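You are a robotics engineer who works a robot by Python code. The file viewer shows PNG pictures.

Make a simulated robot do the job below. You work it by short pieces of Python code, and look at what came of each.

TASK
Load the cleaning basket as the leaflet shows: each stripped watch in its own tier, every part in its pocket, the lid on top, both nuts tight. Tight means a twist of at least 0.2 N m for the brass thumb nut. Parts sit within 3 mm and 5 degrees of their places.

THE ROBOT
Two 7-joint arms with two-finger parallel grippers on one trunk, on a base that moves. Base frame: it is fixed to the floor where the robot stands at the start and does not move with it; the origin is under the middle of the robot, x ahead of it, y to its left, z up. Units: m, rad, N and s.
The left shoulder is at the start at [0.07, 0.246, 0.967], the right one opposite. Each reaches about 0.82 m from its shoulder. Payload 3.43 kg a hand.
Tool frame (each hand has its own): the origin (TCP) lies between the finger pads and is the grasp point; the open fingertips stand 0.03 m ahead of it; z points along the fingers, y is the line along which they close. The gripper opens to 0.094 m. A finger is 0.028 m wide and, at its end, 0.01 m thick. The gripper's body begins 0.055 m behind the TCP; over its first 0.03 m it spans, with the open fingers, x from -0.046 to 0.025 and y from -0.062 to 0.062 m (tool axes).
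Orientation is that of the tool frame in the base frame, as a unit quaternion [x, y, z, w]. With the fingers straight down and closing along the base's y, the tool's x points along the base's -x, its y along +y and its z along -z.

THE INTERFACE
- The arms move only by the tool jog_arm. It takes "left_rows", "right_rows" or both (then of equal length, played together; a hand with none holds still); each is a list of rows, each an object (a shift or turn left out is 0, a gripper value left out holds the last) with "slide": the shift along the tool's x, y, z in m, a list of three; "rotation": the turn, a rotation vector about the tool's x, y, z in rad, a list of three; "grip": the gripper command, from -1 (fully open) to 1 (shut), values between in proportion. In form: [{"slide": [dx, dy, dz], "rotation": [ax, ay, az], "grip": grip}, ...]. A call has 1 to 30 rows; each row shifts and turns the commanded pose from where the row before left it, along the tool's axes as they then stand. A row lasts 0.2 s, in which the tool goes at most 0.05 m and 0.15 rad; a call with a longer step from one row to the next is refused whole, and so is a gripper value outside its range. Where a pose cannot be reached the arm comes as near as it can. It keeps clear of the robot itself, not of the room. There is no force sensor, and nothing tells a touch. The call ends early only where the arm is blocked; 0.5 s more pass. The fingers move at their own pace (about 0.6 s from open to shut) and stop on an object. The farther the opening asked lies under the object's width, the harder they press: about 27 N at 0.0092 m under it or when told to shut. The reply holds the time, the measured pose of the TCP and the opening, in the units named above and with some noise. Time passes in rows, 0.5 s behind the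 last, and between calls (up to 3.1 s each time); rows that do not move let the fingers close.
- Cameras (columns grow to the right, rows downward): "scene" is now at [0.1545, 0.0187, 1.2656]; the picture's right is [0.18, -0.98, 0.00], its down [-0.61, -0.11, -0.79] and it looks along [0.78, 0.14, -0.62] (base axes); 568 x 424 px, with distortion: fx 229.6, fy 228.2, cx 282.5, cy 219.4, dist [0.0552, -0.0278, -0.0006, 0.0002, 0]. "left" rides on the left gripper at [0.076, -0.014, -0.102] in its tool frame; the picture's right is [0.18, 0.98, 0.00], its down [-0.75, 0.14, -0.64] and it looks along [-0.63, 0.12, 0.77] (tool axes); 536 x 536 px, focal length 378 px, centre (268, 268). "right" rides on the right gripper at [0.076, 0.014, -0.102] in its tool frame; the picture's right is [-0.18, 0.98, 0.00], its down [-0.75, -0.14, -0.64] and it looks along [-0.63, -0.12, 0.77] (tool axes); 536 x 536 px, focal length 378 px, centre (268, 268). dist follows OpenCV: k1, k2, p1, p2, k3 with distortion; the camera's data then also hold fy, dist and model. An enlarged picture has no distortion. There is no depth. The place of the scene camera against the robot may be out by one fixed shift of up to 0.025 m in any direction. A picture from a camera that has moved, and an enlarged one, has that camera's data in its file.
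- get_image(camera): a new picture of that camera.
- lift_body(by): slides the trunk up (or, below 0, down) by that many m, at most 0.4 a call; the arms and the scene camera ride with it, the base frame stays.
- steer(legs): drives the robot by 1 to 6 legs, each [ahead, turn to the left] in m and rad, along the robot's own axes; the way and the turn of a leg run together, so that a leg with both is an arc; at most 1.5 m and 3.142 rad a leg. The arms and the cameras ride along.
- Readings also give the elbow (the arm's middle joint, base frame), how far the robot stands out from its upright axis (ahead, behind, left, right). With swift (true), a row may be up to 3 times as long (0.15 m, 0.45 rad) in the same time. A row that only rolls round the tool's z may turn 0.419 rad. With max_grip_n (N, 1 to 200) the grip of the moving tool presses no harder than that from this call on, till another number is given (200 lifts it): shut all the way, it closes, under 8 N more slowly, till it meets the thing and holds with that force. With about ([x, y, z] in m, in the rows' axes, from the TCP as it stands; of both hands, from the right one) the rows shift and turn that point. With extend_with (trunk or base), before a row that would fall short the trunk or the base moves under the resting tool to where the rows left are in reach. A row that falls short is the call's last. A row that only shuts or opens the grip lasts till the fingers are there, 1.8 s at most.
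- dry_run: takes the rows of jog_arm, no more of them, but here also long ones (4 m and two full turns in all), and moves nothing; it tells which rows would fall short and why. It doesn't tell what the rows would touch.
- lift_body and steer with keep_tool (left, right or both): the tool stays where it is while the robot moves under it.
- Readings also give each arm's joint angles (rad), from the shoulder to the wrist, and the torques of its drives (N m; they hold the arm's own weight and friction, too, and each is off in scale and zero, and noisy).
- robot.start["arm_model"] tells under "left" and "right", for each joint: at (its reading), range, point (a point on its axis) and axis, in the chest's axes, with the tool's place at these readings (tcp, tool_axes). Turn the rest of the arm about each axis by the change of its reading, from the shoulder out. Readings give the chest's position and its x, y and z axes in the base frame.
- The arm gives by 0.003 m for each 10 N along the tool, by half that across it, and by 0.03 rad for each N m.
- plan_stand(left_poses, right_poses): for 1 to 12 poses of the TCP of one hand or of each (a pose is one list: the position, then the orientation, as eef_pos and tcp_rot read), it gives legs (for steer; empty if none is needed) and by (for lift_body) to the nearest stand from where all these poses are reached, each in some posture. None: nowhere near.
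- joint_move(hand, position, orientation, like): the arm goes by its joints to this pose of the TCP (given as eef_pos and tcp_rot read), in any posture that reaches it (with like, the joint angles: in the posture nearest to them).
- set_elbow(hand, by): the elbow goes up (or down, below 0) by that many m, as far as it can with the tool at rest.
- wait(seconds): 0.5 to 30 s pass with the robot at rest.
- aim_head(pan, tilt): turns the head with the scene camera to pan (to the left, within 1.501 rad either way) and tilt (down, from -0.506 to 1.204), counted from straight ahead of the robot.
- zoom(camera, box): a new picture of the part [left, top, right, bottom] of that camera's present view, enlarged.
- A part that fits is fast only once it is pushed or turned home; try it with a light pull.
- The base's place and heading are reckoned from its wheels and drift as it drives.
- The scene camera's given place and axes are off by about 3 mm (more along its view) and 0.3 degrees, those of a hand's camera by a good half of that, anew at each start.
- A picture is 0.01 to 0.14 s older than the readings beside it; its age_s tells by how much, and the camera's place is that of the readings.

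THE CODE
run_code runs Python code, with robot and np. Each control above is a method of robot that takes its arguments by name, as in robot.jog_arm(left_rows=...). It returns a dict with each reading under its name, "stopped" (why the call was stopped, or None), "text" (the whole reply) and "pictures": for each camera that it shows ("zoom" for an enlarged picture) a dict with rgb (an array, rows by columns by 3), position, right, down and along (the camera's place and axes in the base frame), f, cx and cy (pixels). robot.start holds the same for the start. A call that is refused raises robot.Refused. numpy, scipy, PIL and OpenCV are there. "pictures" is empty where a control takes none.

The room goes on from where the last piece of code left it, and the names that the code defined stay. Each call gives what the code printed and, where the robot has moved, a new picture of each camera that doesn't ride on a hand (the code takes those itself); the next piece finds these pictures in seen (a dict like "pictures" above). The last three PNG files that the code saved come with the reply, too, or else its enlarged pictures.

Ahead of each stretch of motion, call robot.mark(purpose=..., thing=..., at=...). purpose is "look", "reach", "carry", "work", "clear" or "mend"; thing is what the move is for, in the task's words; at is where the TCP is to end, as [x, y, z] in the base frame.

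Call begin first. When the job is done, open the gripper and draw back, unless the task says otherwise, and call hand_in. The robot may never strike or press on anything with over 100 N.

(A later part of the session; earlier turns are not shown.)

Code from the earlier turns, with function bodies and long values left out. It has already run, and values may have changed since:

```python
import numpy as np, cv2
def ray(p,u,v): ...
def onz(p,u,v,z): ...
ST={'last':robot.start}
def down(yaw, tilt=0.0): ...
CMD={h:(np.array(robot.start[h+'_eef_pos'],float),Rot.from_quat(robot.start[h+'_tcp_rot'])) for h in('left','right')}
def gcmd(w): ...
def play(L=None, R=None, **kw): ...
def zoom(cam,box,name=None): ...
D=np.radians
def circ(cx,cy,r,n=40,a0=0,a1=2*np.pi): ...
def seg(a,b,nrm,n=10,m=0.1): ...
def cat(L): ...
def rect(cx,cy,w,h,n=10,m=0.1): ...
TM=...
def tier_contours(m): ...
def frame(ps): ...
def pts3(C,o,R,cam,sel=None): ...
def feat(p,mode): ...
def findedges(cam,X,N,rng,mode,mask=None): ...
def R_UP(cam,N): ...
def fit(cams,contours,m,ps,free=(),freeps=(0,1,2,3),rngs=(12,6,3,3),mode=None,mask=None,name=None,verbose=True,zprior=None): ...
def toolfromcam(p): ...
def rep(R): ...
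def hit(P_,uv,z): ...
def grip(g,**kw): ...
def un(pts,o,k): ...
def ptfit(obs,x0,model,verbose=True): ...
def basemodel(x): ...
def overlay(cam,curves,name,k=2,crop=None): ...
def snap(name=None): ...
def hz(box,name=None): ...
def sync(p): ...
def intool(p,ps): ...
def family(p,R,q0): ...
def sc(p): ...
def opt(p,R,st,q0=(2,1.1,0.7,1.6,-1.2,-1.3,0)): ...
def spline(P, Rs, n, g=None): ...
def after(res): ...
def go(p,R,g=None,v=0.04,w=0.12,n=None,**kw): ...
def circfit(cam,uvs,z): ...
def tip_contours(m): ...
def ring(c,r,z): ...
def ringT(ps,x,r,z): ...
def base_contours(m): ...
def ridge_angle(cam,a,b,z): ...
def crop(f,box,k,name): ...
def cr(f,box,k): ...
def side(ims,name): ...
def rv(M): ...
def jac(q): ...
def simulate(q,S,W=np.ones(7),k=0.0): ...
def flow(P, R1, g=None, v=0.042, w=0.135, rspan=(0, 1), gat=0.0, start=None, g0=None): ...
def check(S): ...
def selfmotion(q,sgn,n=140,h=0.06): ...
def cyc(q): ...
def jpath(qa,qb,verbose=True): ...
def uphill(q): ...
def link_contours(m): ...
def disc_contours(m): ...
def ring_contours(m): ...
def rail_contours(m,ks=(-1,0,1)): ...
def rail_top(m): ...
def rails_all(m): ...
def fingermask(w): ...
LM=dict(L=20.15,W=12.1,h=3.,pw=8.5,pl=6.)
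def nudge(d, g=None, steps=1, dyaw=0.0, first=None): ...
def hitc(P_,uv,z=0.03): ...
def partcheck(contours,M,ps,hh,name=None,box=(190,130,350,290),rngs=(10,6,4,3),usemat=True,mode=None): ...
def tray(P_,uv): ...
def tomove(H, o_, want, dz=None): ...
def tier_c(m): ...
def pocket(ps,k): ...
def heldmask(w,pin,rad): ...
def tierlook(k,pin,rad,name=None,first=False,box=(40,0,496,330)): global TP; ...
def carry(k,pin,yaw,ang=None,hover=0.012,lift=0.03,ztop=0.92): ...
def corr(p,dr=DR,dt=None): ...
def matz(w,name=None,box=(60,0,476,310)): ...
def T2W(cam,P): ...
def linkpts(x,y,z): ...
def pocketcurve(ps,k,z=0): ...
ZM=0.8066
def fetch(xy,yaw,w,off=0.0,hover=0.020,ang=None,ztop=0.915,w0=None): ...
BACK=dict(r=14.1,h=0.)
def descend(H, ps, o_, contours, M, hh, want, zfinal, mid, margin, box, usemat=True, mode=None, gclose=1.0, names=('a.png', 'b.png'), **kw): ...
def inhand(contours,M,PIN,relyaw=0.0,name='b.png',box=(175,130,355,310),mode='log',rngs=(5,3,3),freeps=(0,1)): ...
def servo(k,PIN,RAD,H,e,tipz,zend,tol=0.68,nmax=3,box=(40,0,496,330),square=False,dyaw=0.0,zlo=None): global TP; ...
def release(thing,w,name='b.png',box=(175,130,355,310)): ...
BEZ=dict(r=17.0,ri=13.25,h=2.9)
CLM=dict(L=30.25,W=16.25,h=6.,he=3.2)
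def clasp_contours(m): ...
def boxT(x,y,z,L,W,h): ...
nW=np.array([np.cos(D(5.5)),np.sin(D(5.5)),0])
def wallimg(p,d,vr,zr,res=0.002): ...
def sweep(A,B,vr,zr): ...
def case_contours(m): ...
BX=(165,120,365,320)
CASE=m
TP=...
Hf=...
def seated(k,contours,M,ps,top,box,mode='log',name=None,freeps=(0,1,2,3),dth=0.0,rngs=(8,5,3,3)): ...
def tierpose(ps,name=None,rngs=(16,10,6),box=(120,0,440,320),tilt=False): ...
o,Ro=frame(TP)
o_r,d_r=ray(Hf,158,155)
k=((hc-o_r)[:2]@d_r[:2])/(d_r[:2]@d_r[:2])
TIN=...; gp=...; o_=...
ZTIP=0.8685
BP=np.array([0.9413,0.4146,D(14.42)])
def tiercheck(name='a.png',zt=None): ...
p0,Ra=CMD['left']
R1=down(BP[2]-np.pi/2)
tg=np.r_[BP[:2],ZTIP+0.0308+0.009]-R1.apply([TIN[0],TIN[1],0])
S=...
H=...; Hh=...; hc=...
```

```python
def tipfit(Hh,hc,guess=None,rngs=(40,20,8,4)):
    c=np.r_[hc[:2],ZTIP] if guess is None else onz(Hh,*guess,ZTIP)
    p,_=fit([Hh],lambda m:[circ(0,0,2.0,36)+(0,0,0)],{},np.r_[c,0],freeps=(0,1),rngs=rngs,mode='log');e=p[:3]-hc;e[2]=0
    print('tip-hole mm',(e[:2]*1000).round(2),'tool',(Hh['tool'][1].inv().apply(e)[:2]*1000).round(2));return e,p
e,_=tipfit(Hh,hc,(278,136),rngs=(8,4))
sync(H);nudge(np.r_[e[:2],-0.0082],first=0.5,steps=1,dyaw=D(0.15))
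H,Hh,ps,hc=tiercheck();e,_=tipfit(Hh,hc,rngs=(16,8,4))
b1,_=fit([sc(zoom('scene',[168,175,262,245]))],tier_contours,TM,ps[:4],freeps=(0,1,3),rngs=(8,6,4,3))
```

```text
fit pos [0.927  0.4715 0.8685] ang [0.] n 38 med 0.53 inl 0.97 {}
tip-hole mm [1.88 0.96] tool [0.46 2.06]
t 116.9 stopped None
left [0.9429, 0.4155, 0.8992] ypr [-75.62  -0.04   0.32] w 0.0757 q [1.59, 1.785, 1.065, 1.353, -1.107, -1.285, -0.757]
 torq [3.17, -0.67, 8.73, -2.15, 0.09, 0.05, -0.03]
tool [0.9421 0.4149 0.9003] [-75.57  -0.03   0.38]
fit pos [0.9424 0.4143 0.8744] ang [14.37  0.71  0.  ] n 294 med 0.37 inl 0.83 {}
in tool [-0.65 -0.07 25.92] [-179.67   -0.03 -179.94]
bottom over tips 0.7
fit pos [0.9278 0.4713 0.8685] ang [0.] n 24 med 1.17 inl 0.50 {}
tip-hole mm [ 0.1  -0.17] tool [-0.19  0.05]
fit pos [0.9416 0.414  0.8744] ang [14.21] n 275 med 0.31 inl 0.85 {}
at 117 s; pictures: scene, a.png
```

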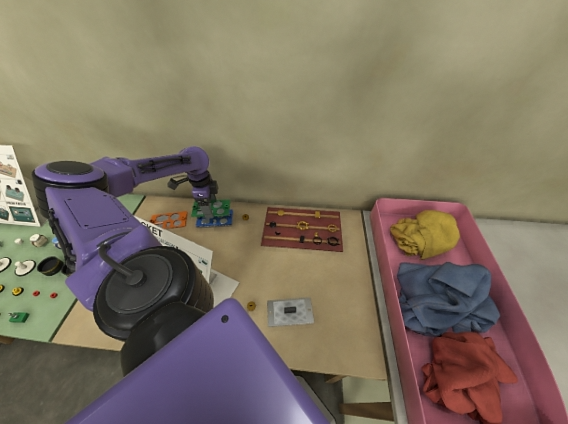

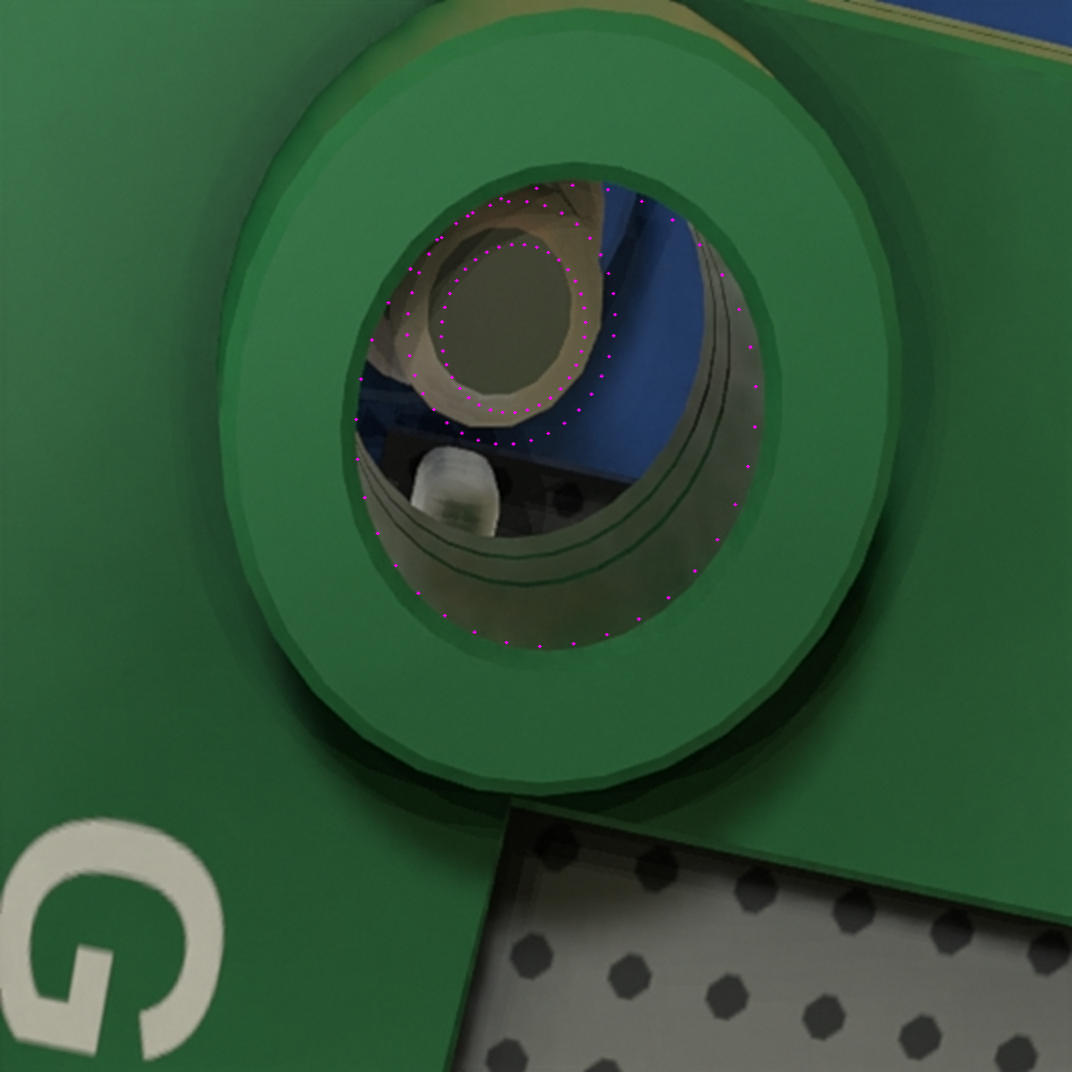

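```python
sync(H);t,R=H['tool'];d=R.apply([0.0003,-0.0001,0])
res=play([(t+d+[0,0,-z],R,None) for z in(0.0015,0.004,0.008,0.013)]);after(res)
H,Hh,ps,hc=tiercheck()
zoom('scene',[168,175,262,245],'b.png');
```

```text
t 118.1 stopped None
left [0.9441, 0.4161, 0.8874] ypr [-75.62   0.05   0.25] w 0.0757 q [1.583, 1.761, 1.023, 1.33, -1.096, -1.232, -0.784]
 torq [3.04, -0.57, 8.52, -2.08, 0.01, 0.05, -0.03] elbow [0.6462, 0.4421, 1.2391] leaflet clear [0.24 0.19 0.13 0.12 0.22 0.2 ]
tool [0.941  0.4152 0.8882] [-75.56  -0.05   0.27]
fit pos [0.9412 0.4146 0.8624] ang [14.37  0.55 -0.  ] n 291 med 0.36 inl 0.85 {}
in tool [-0.62 -0.06 25.87] [-179.73   -0.05 -179.93]
bottom over tips -11.3
at 118 s; pictures: scene, a.png, b.png
```

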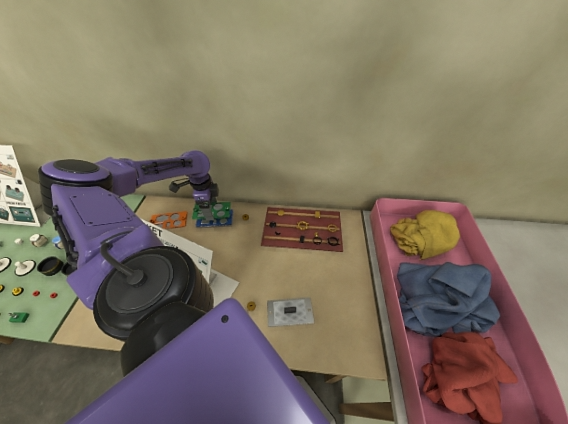

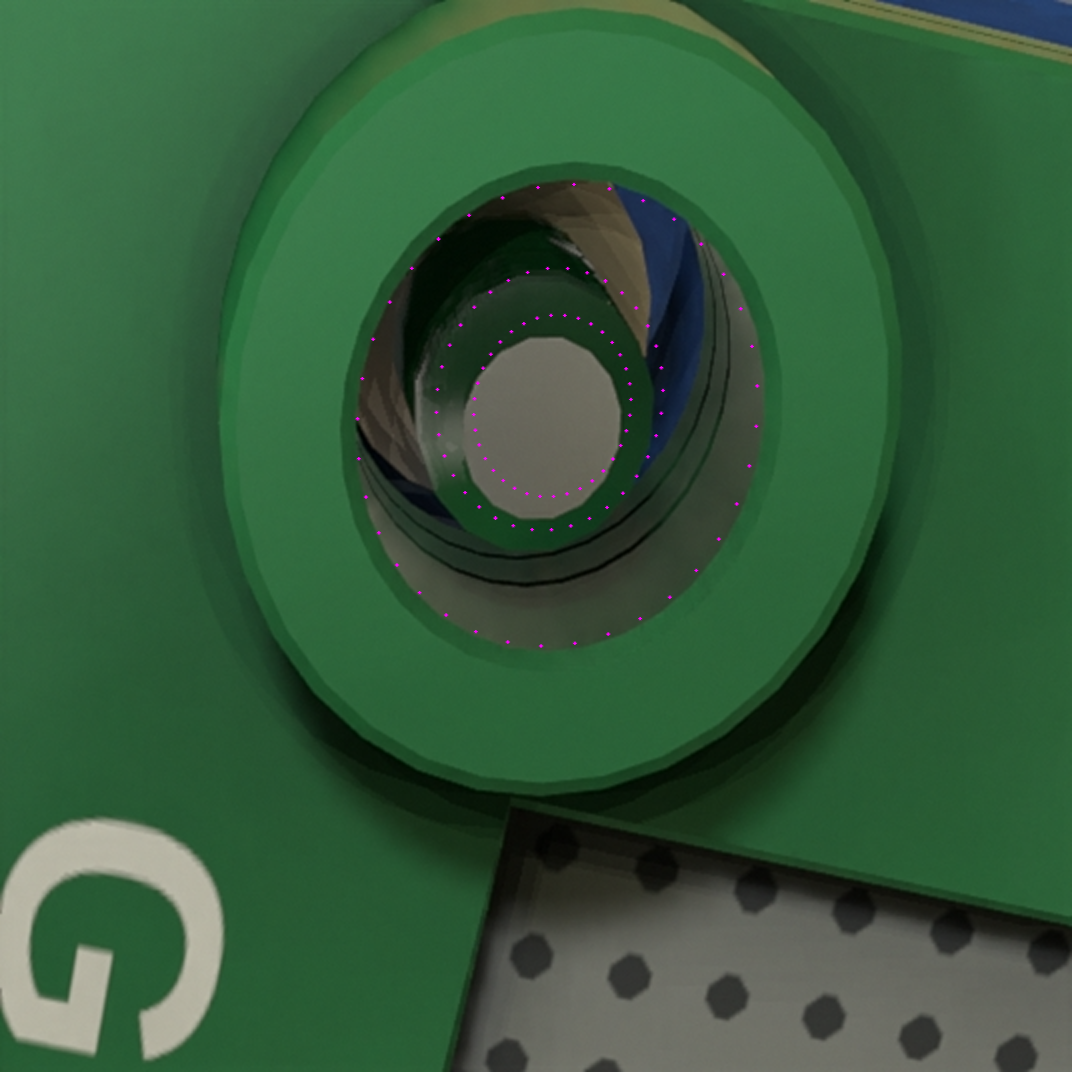

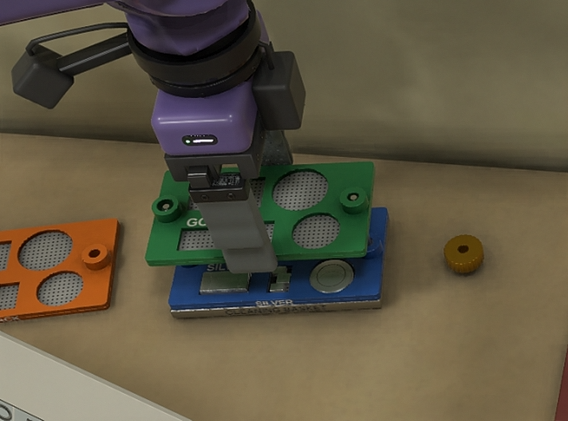

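```python
sync(H);t,R=H['tool'];d=R.apply([-0.0003,-0.0001,0])
res=play([(t+d+[0,0,-z],R,None) for z in(0.004,0.008,0.012,0.02,0.028,0.0325)]);after(res)
H,Hh,ps,hc=tiercheck()
zoom('scene',[168,185,262,255],'b.png');
```

```text
t 119.7 stopped None
left [0.9429, 0.4152, 0.8561] ypr [-75.62   0.03   0.41] w 0.0757 q [1.557, 1.677, 0.915, 1.258, -1.038, -1.093, -0.86]
 torq [3.13, -0.16, 6.22, -1.82, 0.17, -0.06, 0.02] elbow [0.6651, 0.4325, 1.2378] leaflet clear [0.23 0.18 0.12 0.11 0.22 0.21]
tool [0.9399 0.4152 0.8565] [-75.53   0.     0.44]
fit pos [0.9401 0.4147 0.8308] ang [14.49  0.88 -0.04] n 287 med 0.37 inl 0.87 {}
in tool [-0.52 -0.09 25.72] [-179.57    0.04  179.98]
bottom over tips -42.9
at 120 s; pictures: scene, a.png, b.png
```

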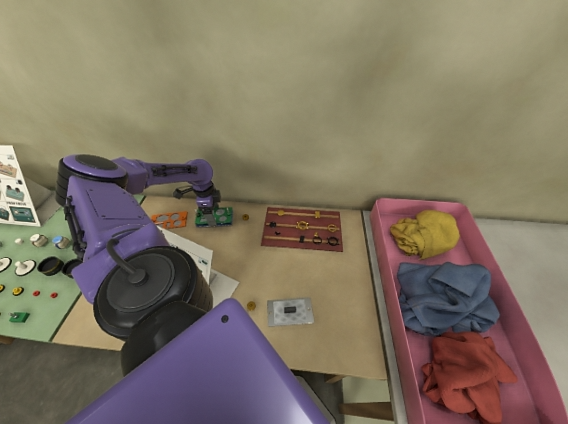

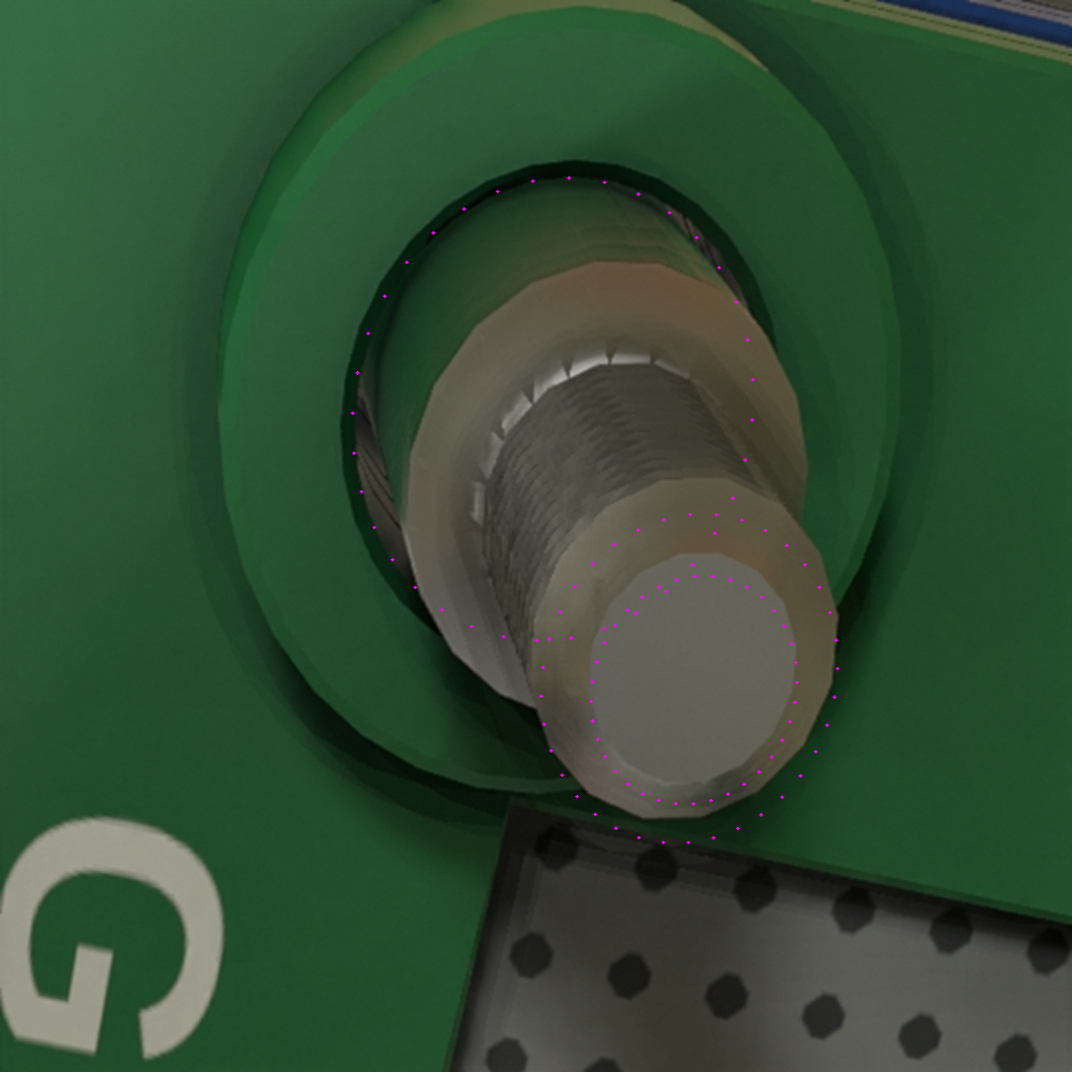

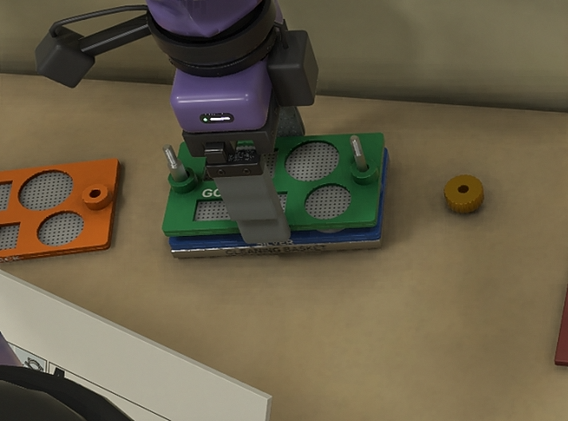

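```python
robot.mark(purpose='clear',thing='green tier',at=[float(x) for x in H['tool'][0]])
grip(gcmd(0.088))
H=snap();Hz=hz([120,0,440,320]);FILLED=[]
TP,_=fit([Hz],tier_c,TM,ps[:4],rngs=(8,4,3),mask=fingermask(0.088));print(intool(Hz,TP)[0])
_t,_=fit([Hz],tier_c,TM,np.r_[TP,0,0],freeps=range(6),rngs=(3,3),mask=fingermask(0.088))
TP=np.array([0.9413,0.4143,0.8295,D(14.45)])
sync(H);S,tg=fetch([0.942,0.008],-168,0.022,off=-0.0025,hover=0.021,ang=-92.5)
if check(S):
    robot.mark(purpose='reach',thing='gold link',at=[float(tg[0]),float(tg[1]),0.8366])
    after(play(S))
    H=snap('a.png');w=ST['last']['left_width'];zm,_=matz(w,'c.png');Hz=hz([190,110,350,270],'b.png')
```

```text
t 120.3 stopped None
left [0.9427, 0.4155, 0.8538] ypr [-75.62   0.05   0.25] w 0.0876 q [1.555, 1.674, 0.909, 1.255, -1.035, -1.087, -0.862]
fit pos [0.9426 0.4141 0.8306] ang [14.46] n 285 med 0.39 inl 0.88 {}
[-0.0004 -0.0006  0.0233]
fit pos [0.9426 0.4141 0.8306] ang [14.47  0.1  -0.08] n 287 med 0.34 inl 0.88 {}
sim q [ 1.438  0.927  1.146  1.332 -1.186 -1.218 -1.527] min clear 0.114 elbow [0.78  0.247 1.216] rows 17
every row is in reach
t 124.4 stopped None
left [0.9438, 0.0091, 0.8594] ypr [-167.83   -0.33   -0.15] w 0.0216 q [1.435, 0.93, 1.164, 1.332, -1.18, -1.239, -1.522]
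 torq [12.88, 1.9, 8.47, -0.53, -0.02, 0.05, 0.01] elbow [0.7759, 0.2502, 1.2158] leaflet clear [0.21 0.16 0.18 0.21 0.37 0.38]
fit pos [0.9651 0.069  0.812 ] ang [5.71] n 210 med 0.29 inl 0.85 {}
at 124 s; pictures: scene, a.png, c.png, b.png
```

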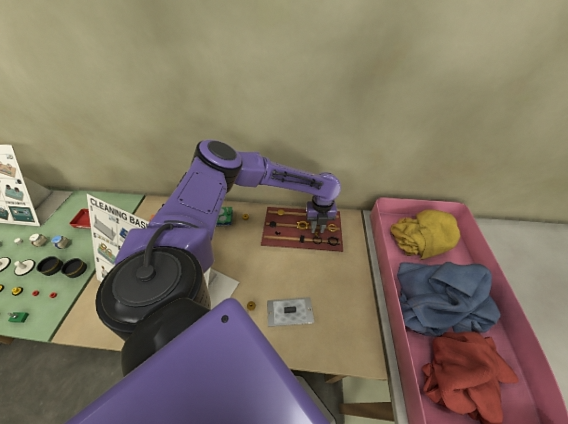

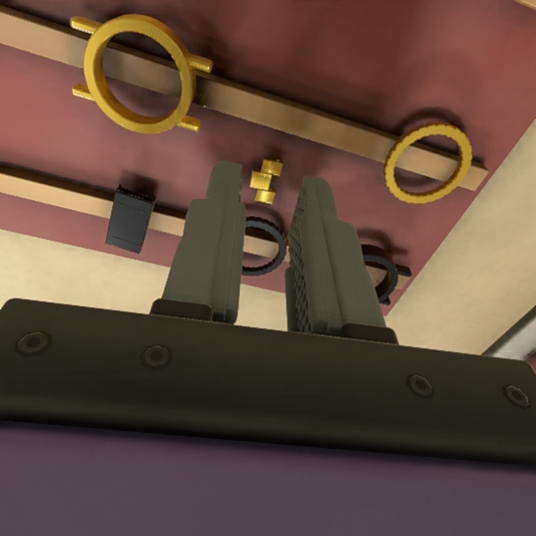

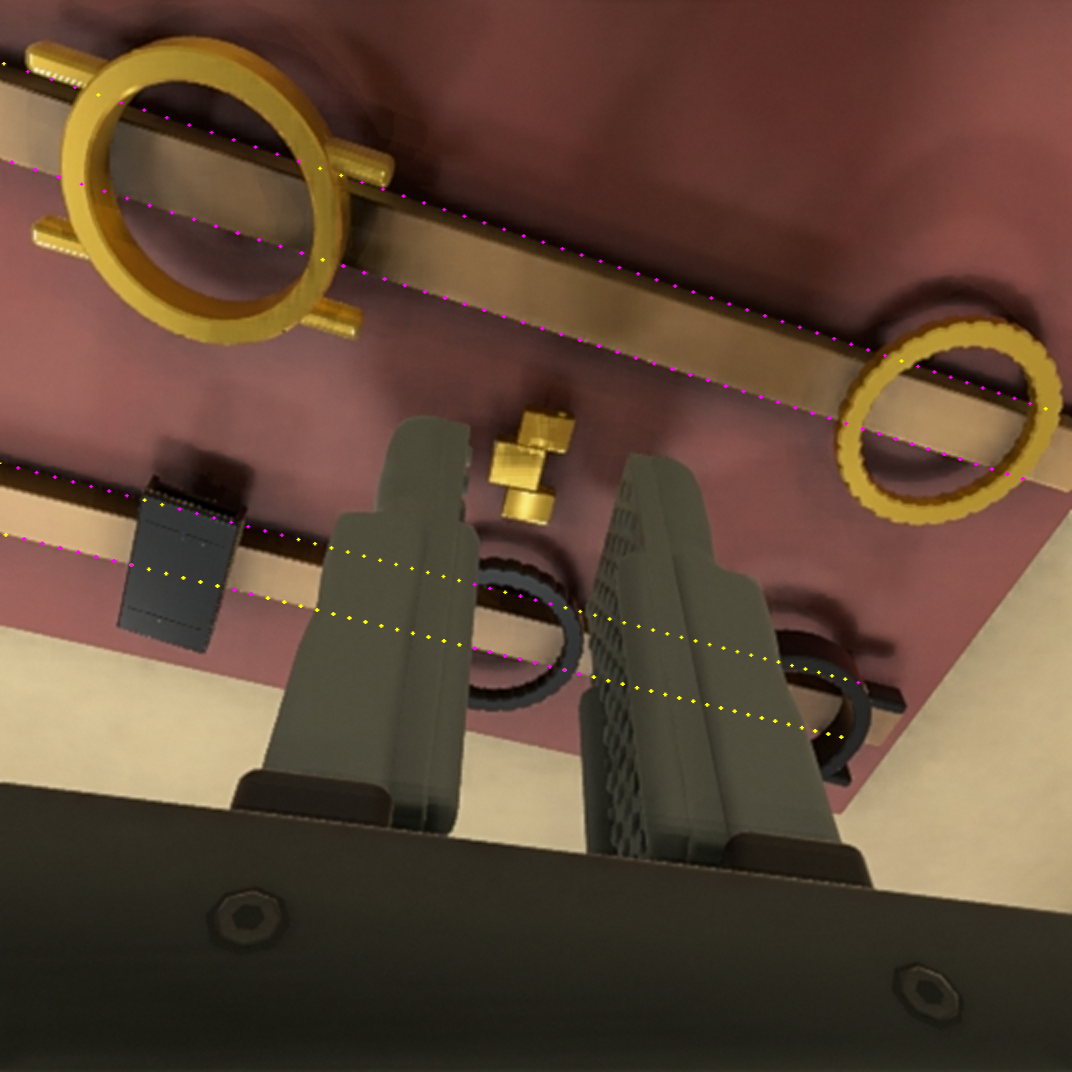

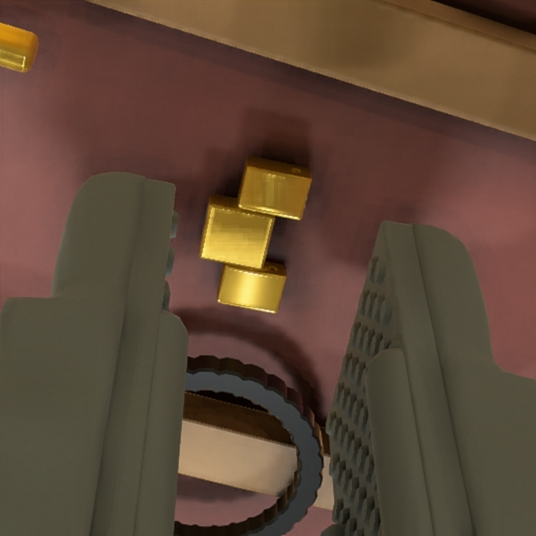

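```python
TP[2]=0.8303
c=onz(Hz,256,238,zm+0.003);LB=(190,130,350,290)
H,psl,o_=partcheck(link_contours,LM,np.r_[c,D(-168)],0.003,'c.png',box=(190,110,350,270),rngs=(14,8,5,3))
t,R=H['tool'];print('bezel',R.inv().apply(onz(Hz,215,372,zm+0.009)-psl[:3]))
H,psl,o_,ok=descend(H,psl,o_,link_contours,LM,0.003,[-0.002,0],0.0270,0.0335,0.0022,LB)
```

```text
fit pos [0.9651 0.069  0.812 ] ang [5.71] n 209 med 0.29 inl 0.88 {}
fit pos [0.9414 0.0114 0.809 ] ang [-169.38] n 47 med 0.47 inl 0.68 {}
in tool mm [-1.77 -0.58 51.06] rel yaw -1.60 tool [0.9435 0.0113 0.86  ] [-167.78   -0.26   -0.04]
bezel [-0.0173 -0.0015 -0.0059]
t 125.3 stopped None
left [0.9452, 0.0097, 0.8432] ypr [-167.94   -0.33   -0.15] w 0.0216 q [1.4, 0.901, 1.155, 1.283, -1.183, -1.196, -1.553]
 torq [12.69, 1.07, 8.29, -1.43, -0.05, 0.05, -0.03]
fit pos [0.9652 0.069  0.8124] ang [5.68] n 190 med 0.28 inl 0.84 {}
fit pos [0.9417 0.0101 0.8094] ang [-169.49] n 47 med 0.34 inl 0.68 {}
in tool mm [-2.68 -1.03 32.72] rel yaw -1.66 tool [0.9448 0.0096 0.842 ] [-167.83   -0.43   -0.09]
t 126.3 stopped None
left [0.9438, 0.0117, 0.8363] ypr [-167.83   -0.33   -0.15] w 0.0216 q [1.389, 0.897, 1.15, 1.278, -1.19, -1.178, -1.559]
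 torq [12.89, 1.27, 8.11, -1.56, 0.05, -0.05, -0.02]
fit pos [0.9655 0.069  0.8125] ang [5.68] n 180 med 0.33 inl 0.82 {}
fit pos [0.9419 0.0106 0.8095] ang [-169.84] n 46 med 0.60 inl 0.57 {}
in tool mm [-1.97  0.78 26.81] rel yaw -2.08 tool [0.9438 0.0118 0.8362] [-167.76   -0.32   -0.04]
t 127.1 stopped None
left [0.944, 0.0115, 0.8365] ypr [-167.83   -0.33   -0.15] w 0.0111 q [1.389, 0.895, 1.15, 1.276, -1.189, -1.178, -1.559]
fit pos [0.9655 0.069  0.8124] ang [5.7] n 186 med 0.31 inl 0.84 {}
fit pos [0.9415 0.0109 0.8094] ang [-164.67] n 22 med 0.39 inl 0.86 {}
in tool mm [-2.53  0.21 26.91] rel yaw 3.09 tool [0.9441 0.0117 0.8363] [-167.76   -0.32   -0.03]
at 127 s; pictures: scene, c.png, a.png, b.png
```

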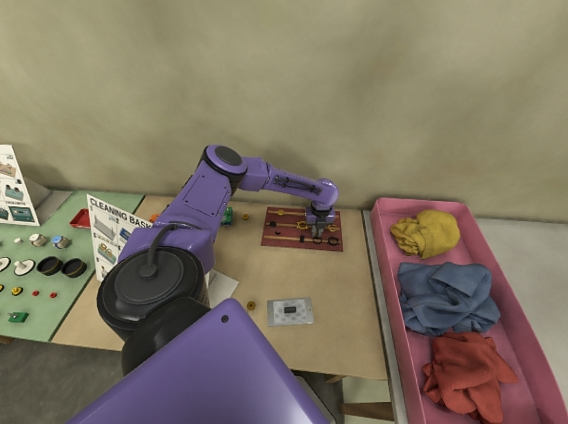

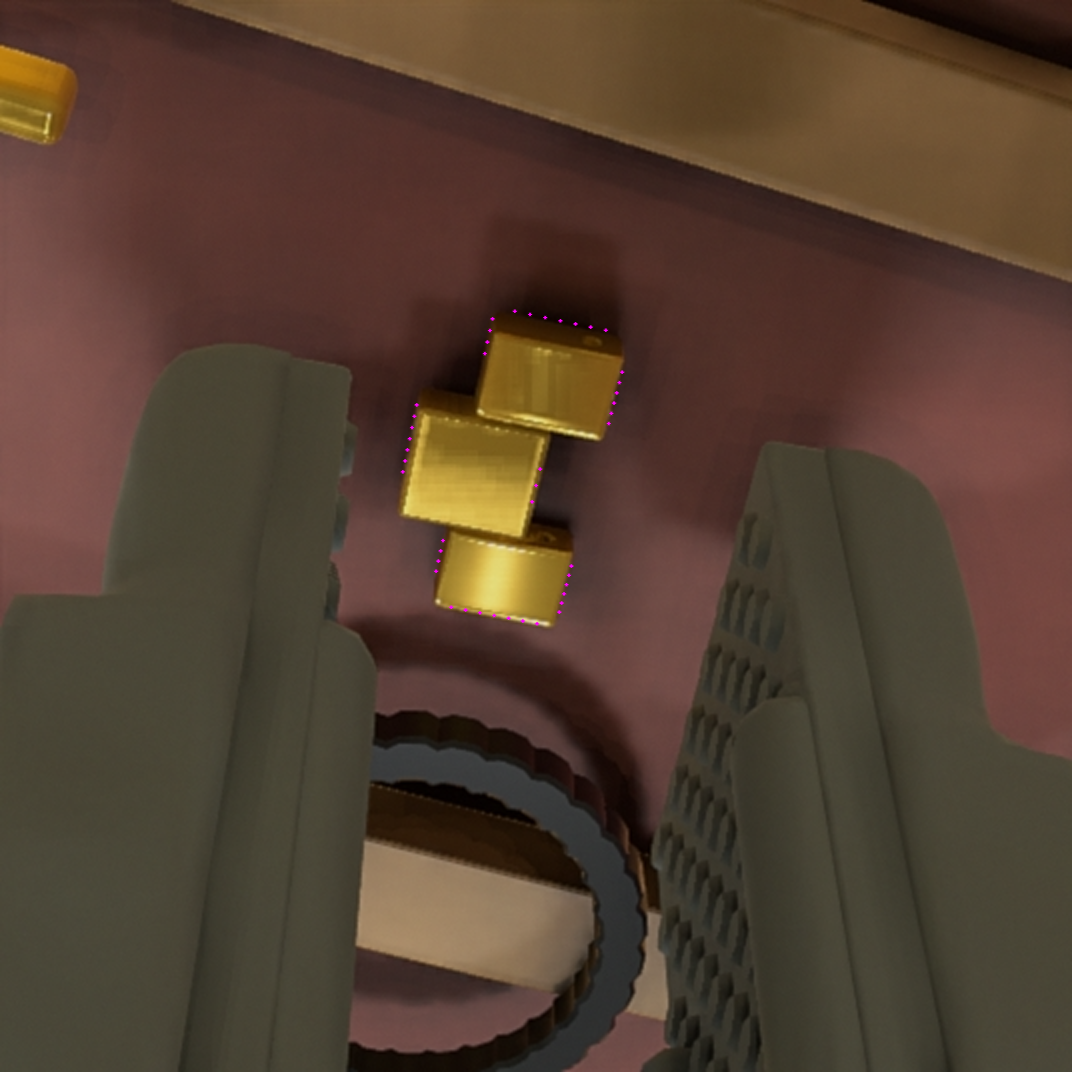

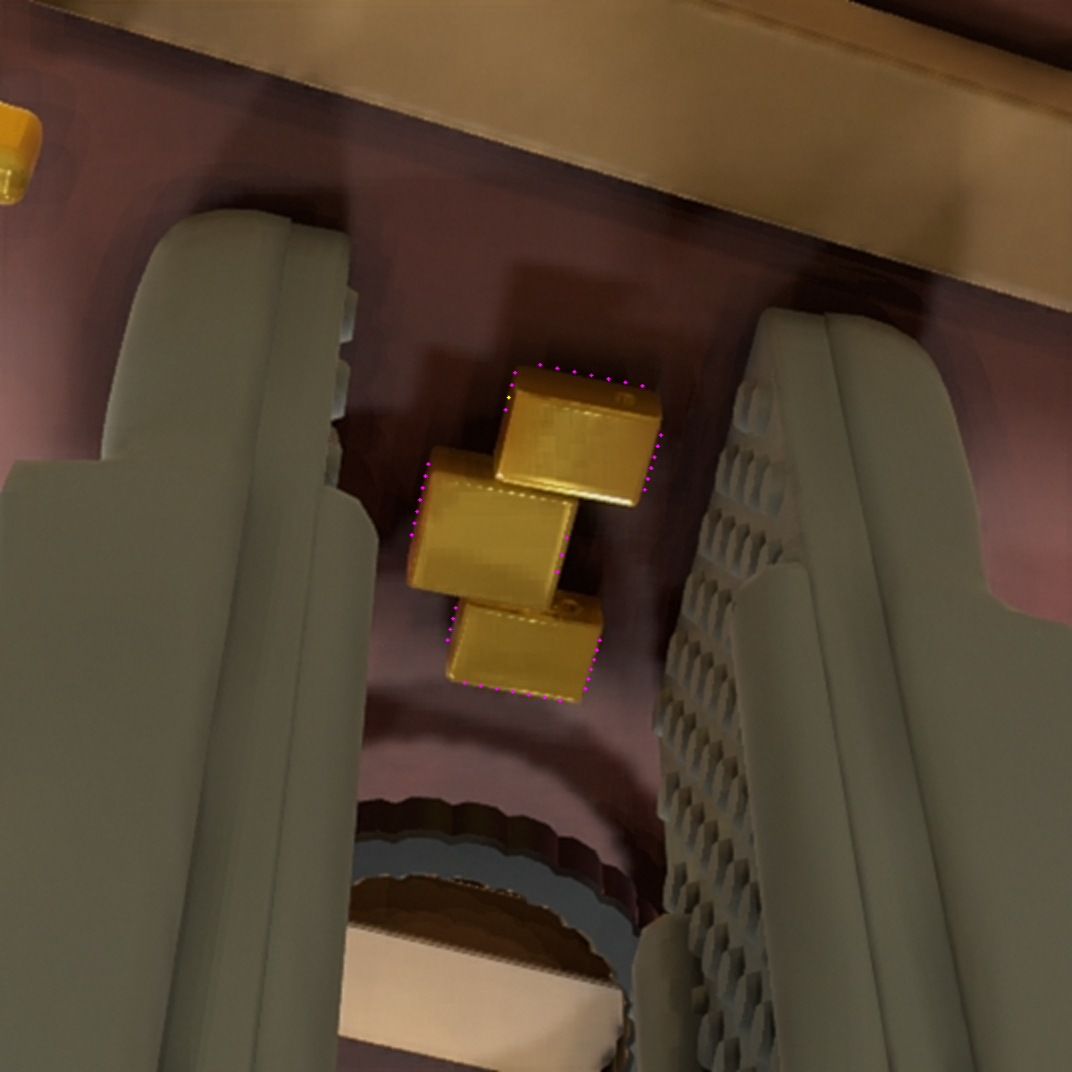

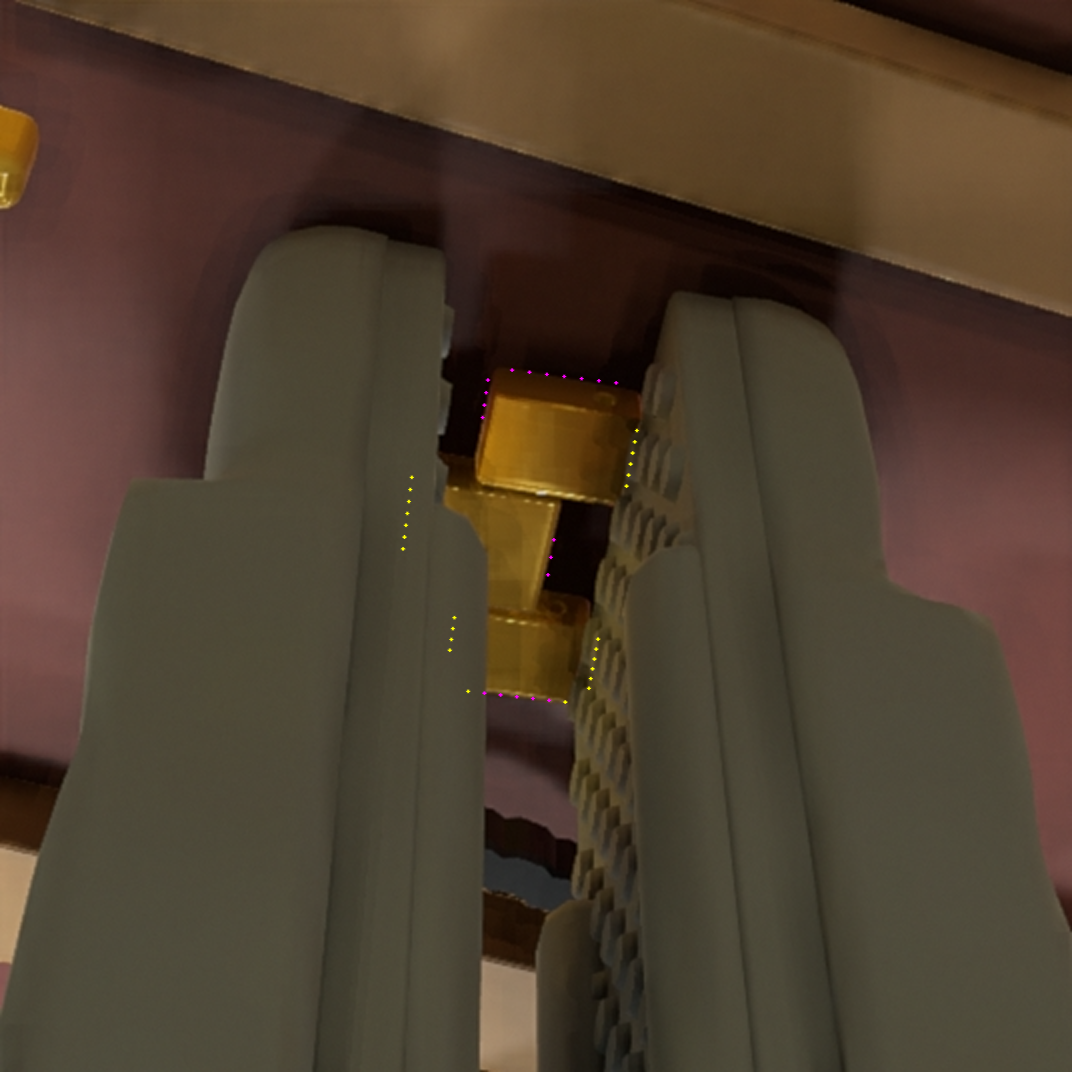

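```python
PIN=np.array([-0.0024,0,0.0269]); RAD=(0.010,0.006,0.003); sync(H); S,tg=carry('link',PIN,14.45,ang=+182.2,hover=0.014); print(len(S),tg); print(check(S))
import inspect
```

```text
29 [0.9191 0.4065 0.8743]
sim q [ 1.665  1.824  0.946  1.431 -1.179 -1.221  0.848] min clear 0.099 elbow [0.632 0.452 1.232] rows 29
every row is in reach
True
at 127 s; pictures: scene
```

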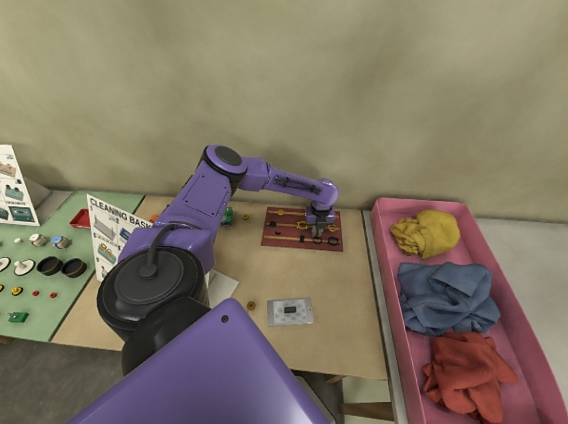

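```python
robot.mark(purpose='carry',thing='gold link',at=[float(x) for x in tg])
r=play(S)
H,ps,e,tipz=tierlook('link',PIN,RAD,'a.png');TP=ps;print(TP)
Hf=hz([225,150,315,240]);overlay(Hf,[T2W(Hf,linkpts(*PIN*1000))],name='b.png')
```

```text
fit pos [0.9415 0.4129 0.83  ] ang [14.26] n 143 med 0.52 inl 0.68 {}
pocket-part xy mm [ 0.97 -0.12] tips over tier 12.07 tier-tool yaw 0.25 tilt [-0.28 -0.23]
[0.9415 0.413  0.83   0.249 ]
at 134 s; pictures: scene, a.png, b.png
```

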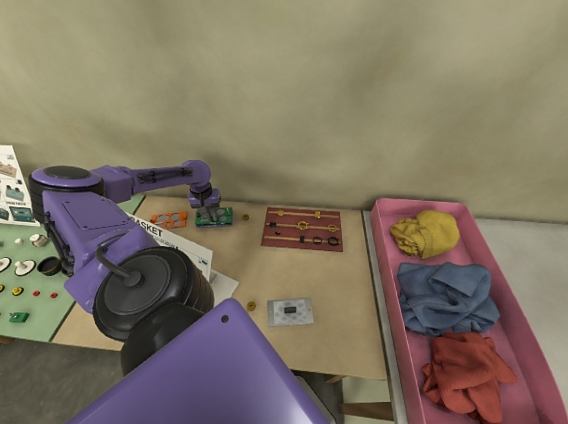

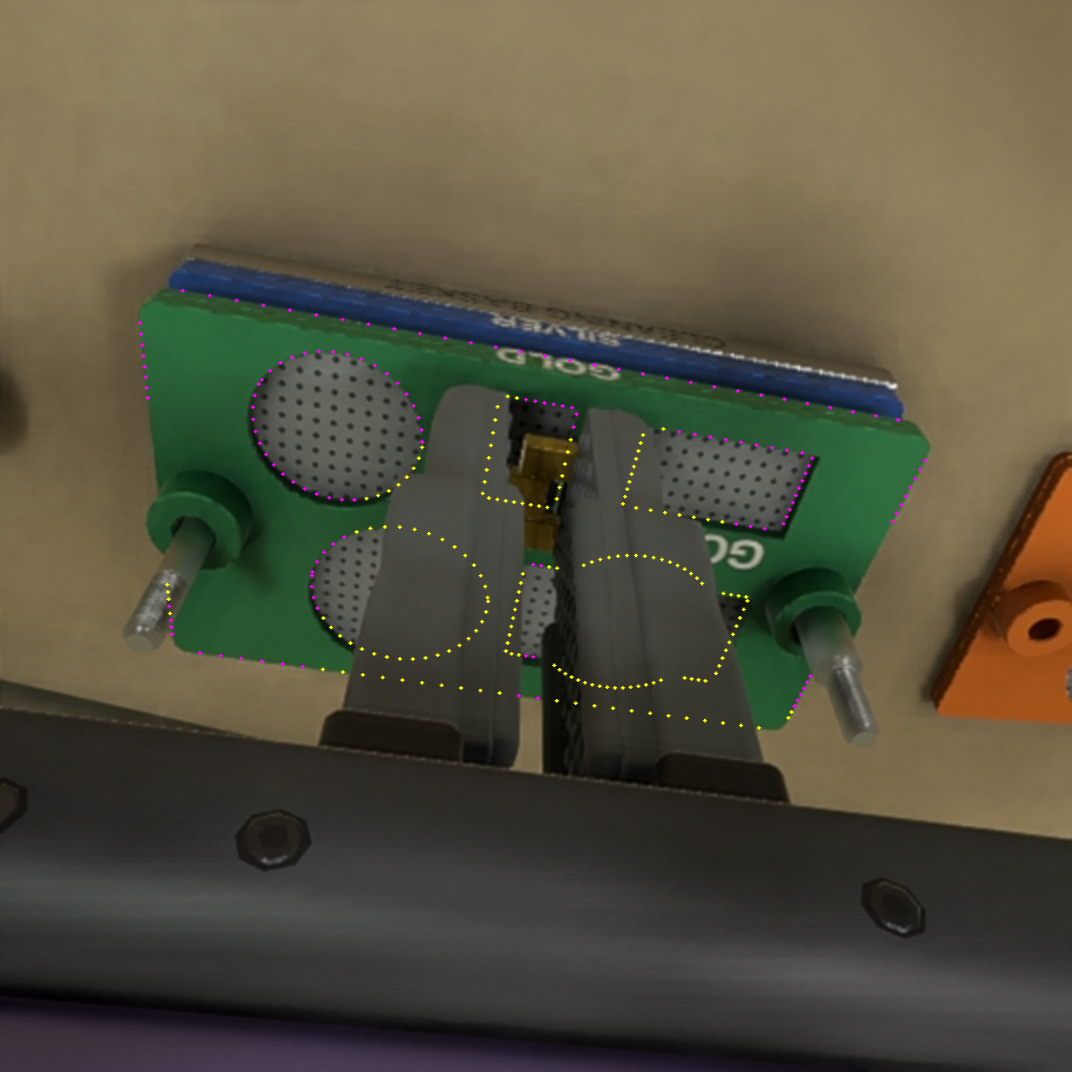

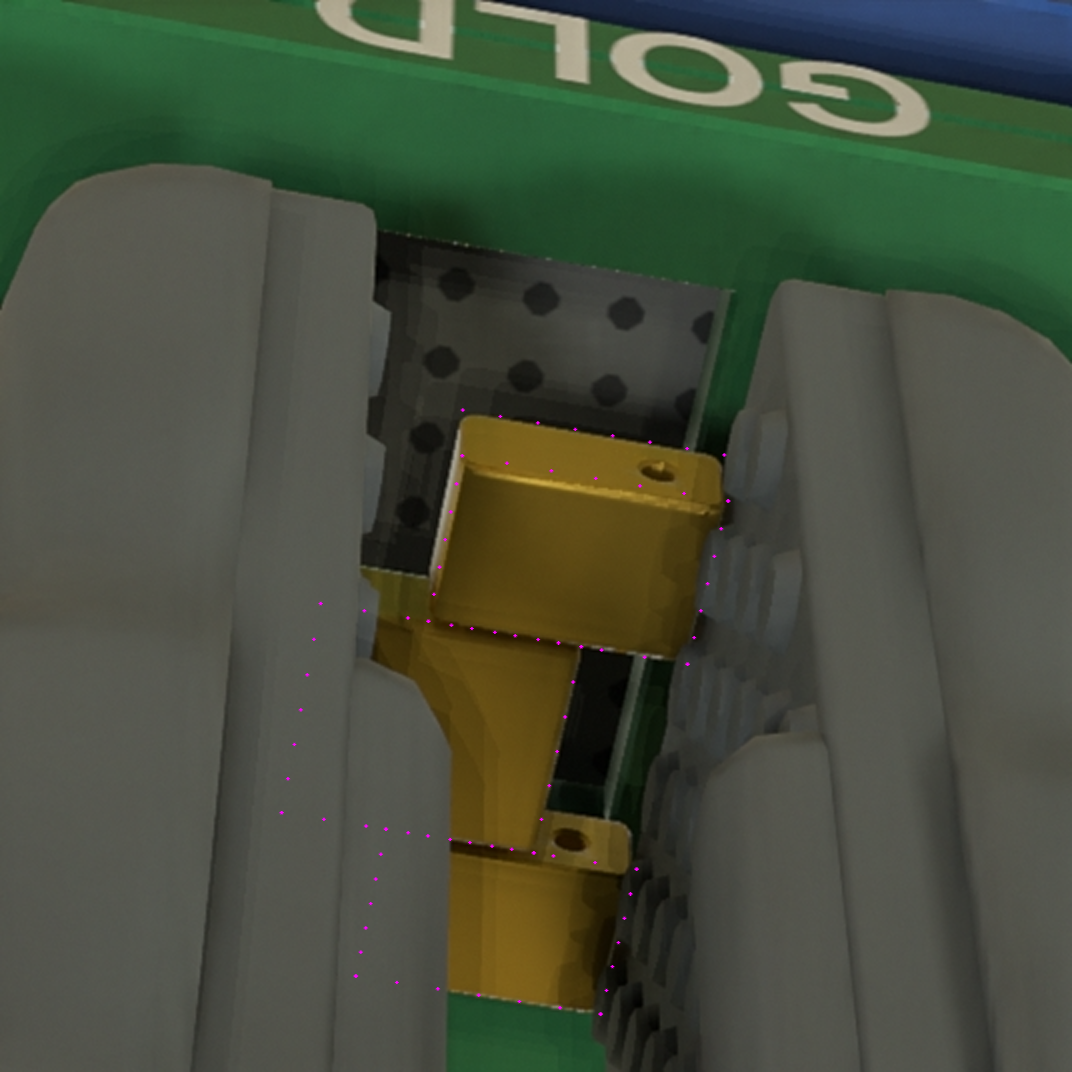

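```python
PIN=np.array([-0.0024,-0.0001,0.0269])
H,ps,e,tipz,ok=servo('link',PIN,RAD,H,e,tipz,0.0014,square=True);print(ok)
if ok:
    Hf=release('gold link',0.017,box=(205,130,335,260))
else: Hf=hz([205,130,335,260],'b.png')
```

```text
t 134.4 stopped None
left [0.9213, 0.4064, 0.8614] ypr [14.01 -0.2  -0.26] w 0.0111 q [1.62, 1.785, 0.923, 1.401, -1.155, -1.141, 0.801]
 torq [2.53, -1.18, 8.23, -1.98, 0.07, 0.06, -0.05]
fit pos [0.9435 0.4133 0.83  ] ang [14.36] n 144 med 0.43 inl 0.66 {}
pocket-part xy mm [-0.48  0.48] tips over tier 1.76 tier-tool yaw 0.30 tilt [-0.27 -0.2 ]
in tool [0.37 0.6  4.87]
True
t 135.0 stopped None
left [0.9213, 0.4065, 0.8612] ypr [14.01 -0.2  -0.26] w 0.0171 q [1.62, 1.785, 0.923, 1.4, -1.154, -1.141, 0.799]
at 135 s; pictures: scene, b.png
```

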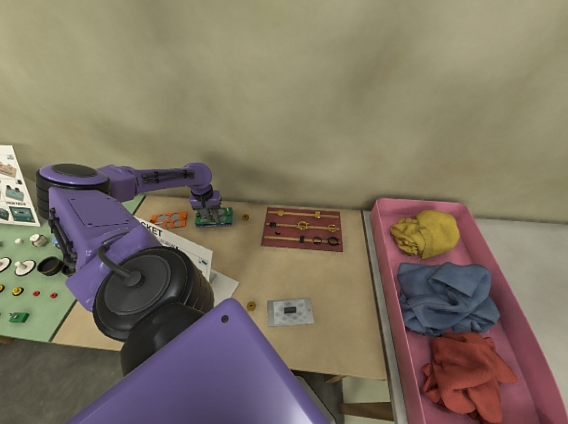

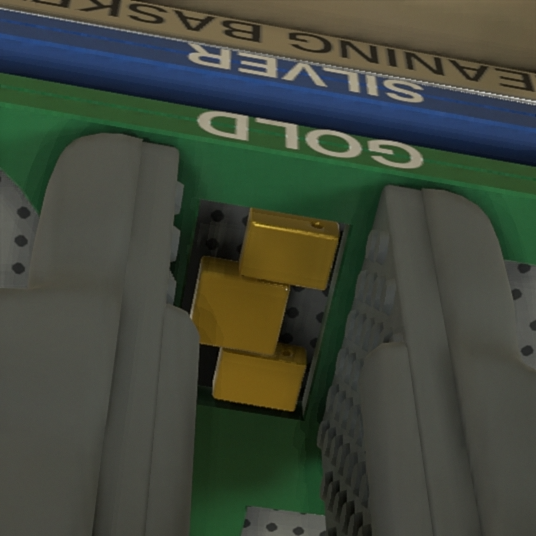

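```python
FILLED.append('link')
print(nW)
Zw=zoom('scene',[160,150,250,240],'a.png')
Zm=zoom('scene',[255,175,350,270],'b.png')
t,R=Hf['tool']
S_=sc(Zw)
pts=[]
for zz in (-0.07,-0.10,-0.13,-0.16,-0.19,-0.22):
    a=np.linspace(0,2*np.pi,60);pts.append(t+R.apply(np.c_[0.046*np.cos(a),0.046*np.sin(a),0*a+zz]))
overlay(S_,pts,name='c.png')
```

```text
[0.9954 0.0958 0.    ]
at 135 s; pictures: a.png, b.png, c.png
```

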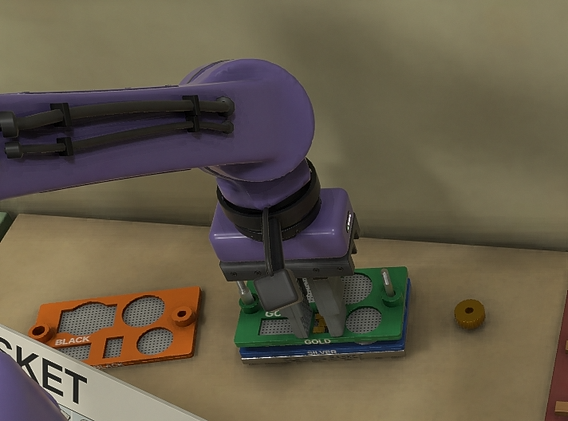

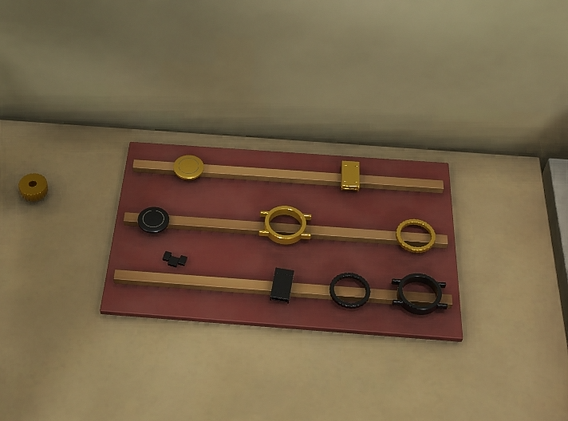

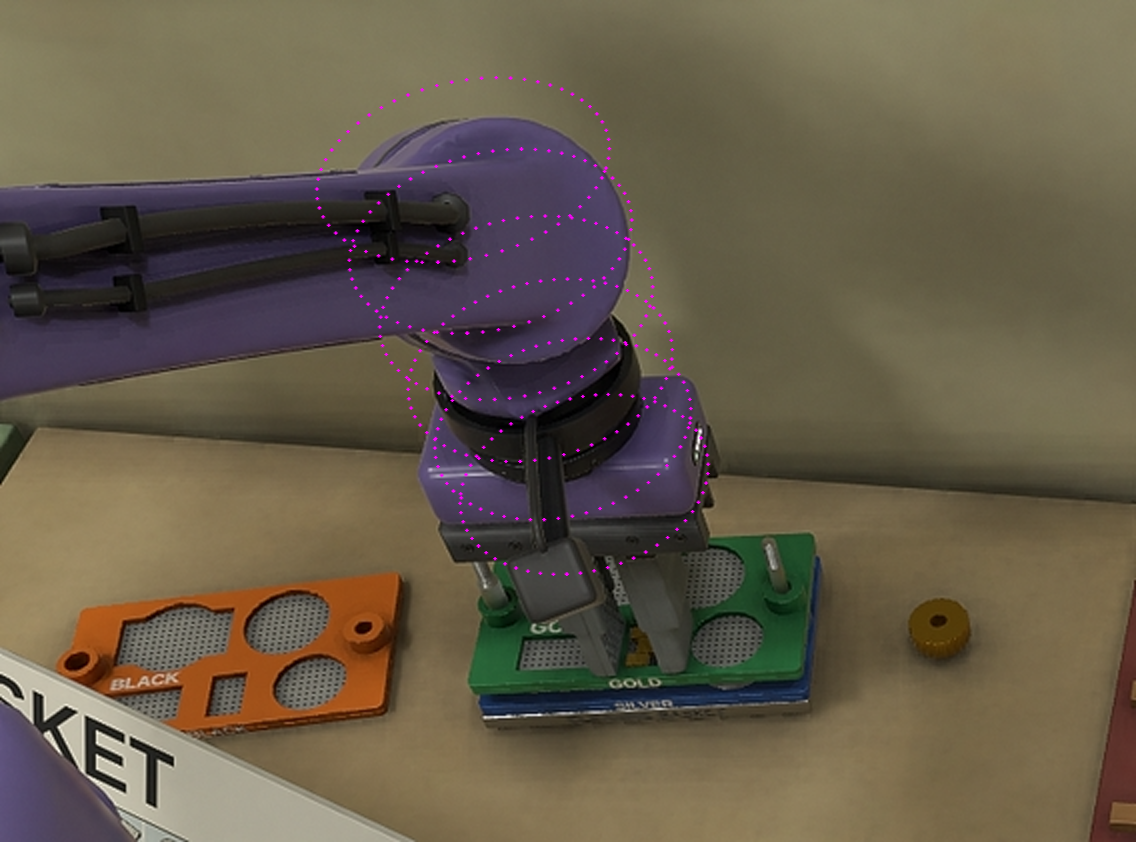

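```python
Sm=sc(Zm)
for nm,px,h in [('gback',(188,166),0.008),('gclasp',(350,173),0.011),('gbezel',(415,235),0.009),('gcase',(286,222),0.015),('bback',(153,219),0.008),('blink',(175,258),0.003),('bclasp',(282,283),0.011),('bbezel',(350,290),0.009),('bcase',(419,290),0.015)]:
    p=onz(Sm,px,ZM+h);print(nm,np.round(p,4),'d',round(float(np.ravel(p)@nW),4))
print('wall foot',[round(float(np.ravel(onz(Sm,px,0.801))@nW),4) for px in [(50,123),(300,140),(520,155)]])
print(BACK,BEZ,CLM,CASE,BX)
sync(Hf);xy=np.ravel(onz(Sm,(188,166),ZM+0.008))[:2]
S,tg=fetch(xy,5.8,0.035,off=-0.006,hover=0.024);print(tg);check(S)
```

```text
Traceback (most recent call last):
  File "code108", line 3, in <module>
    p=onz(Sm,px,ZM+h);print(nm,np.round(p,4),'d',round(float(np.ravel(p)@nW),4))
TypeError: onz() missing 1 required positional argument: 'z'
at 135 s; pictures: none, as the robot has not moved
```

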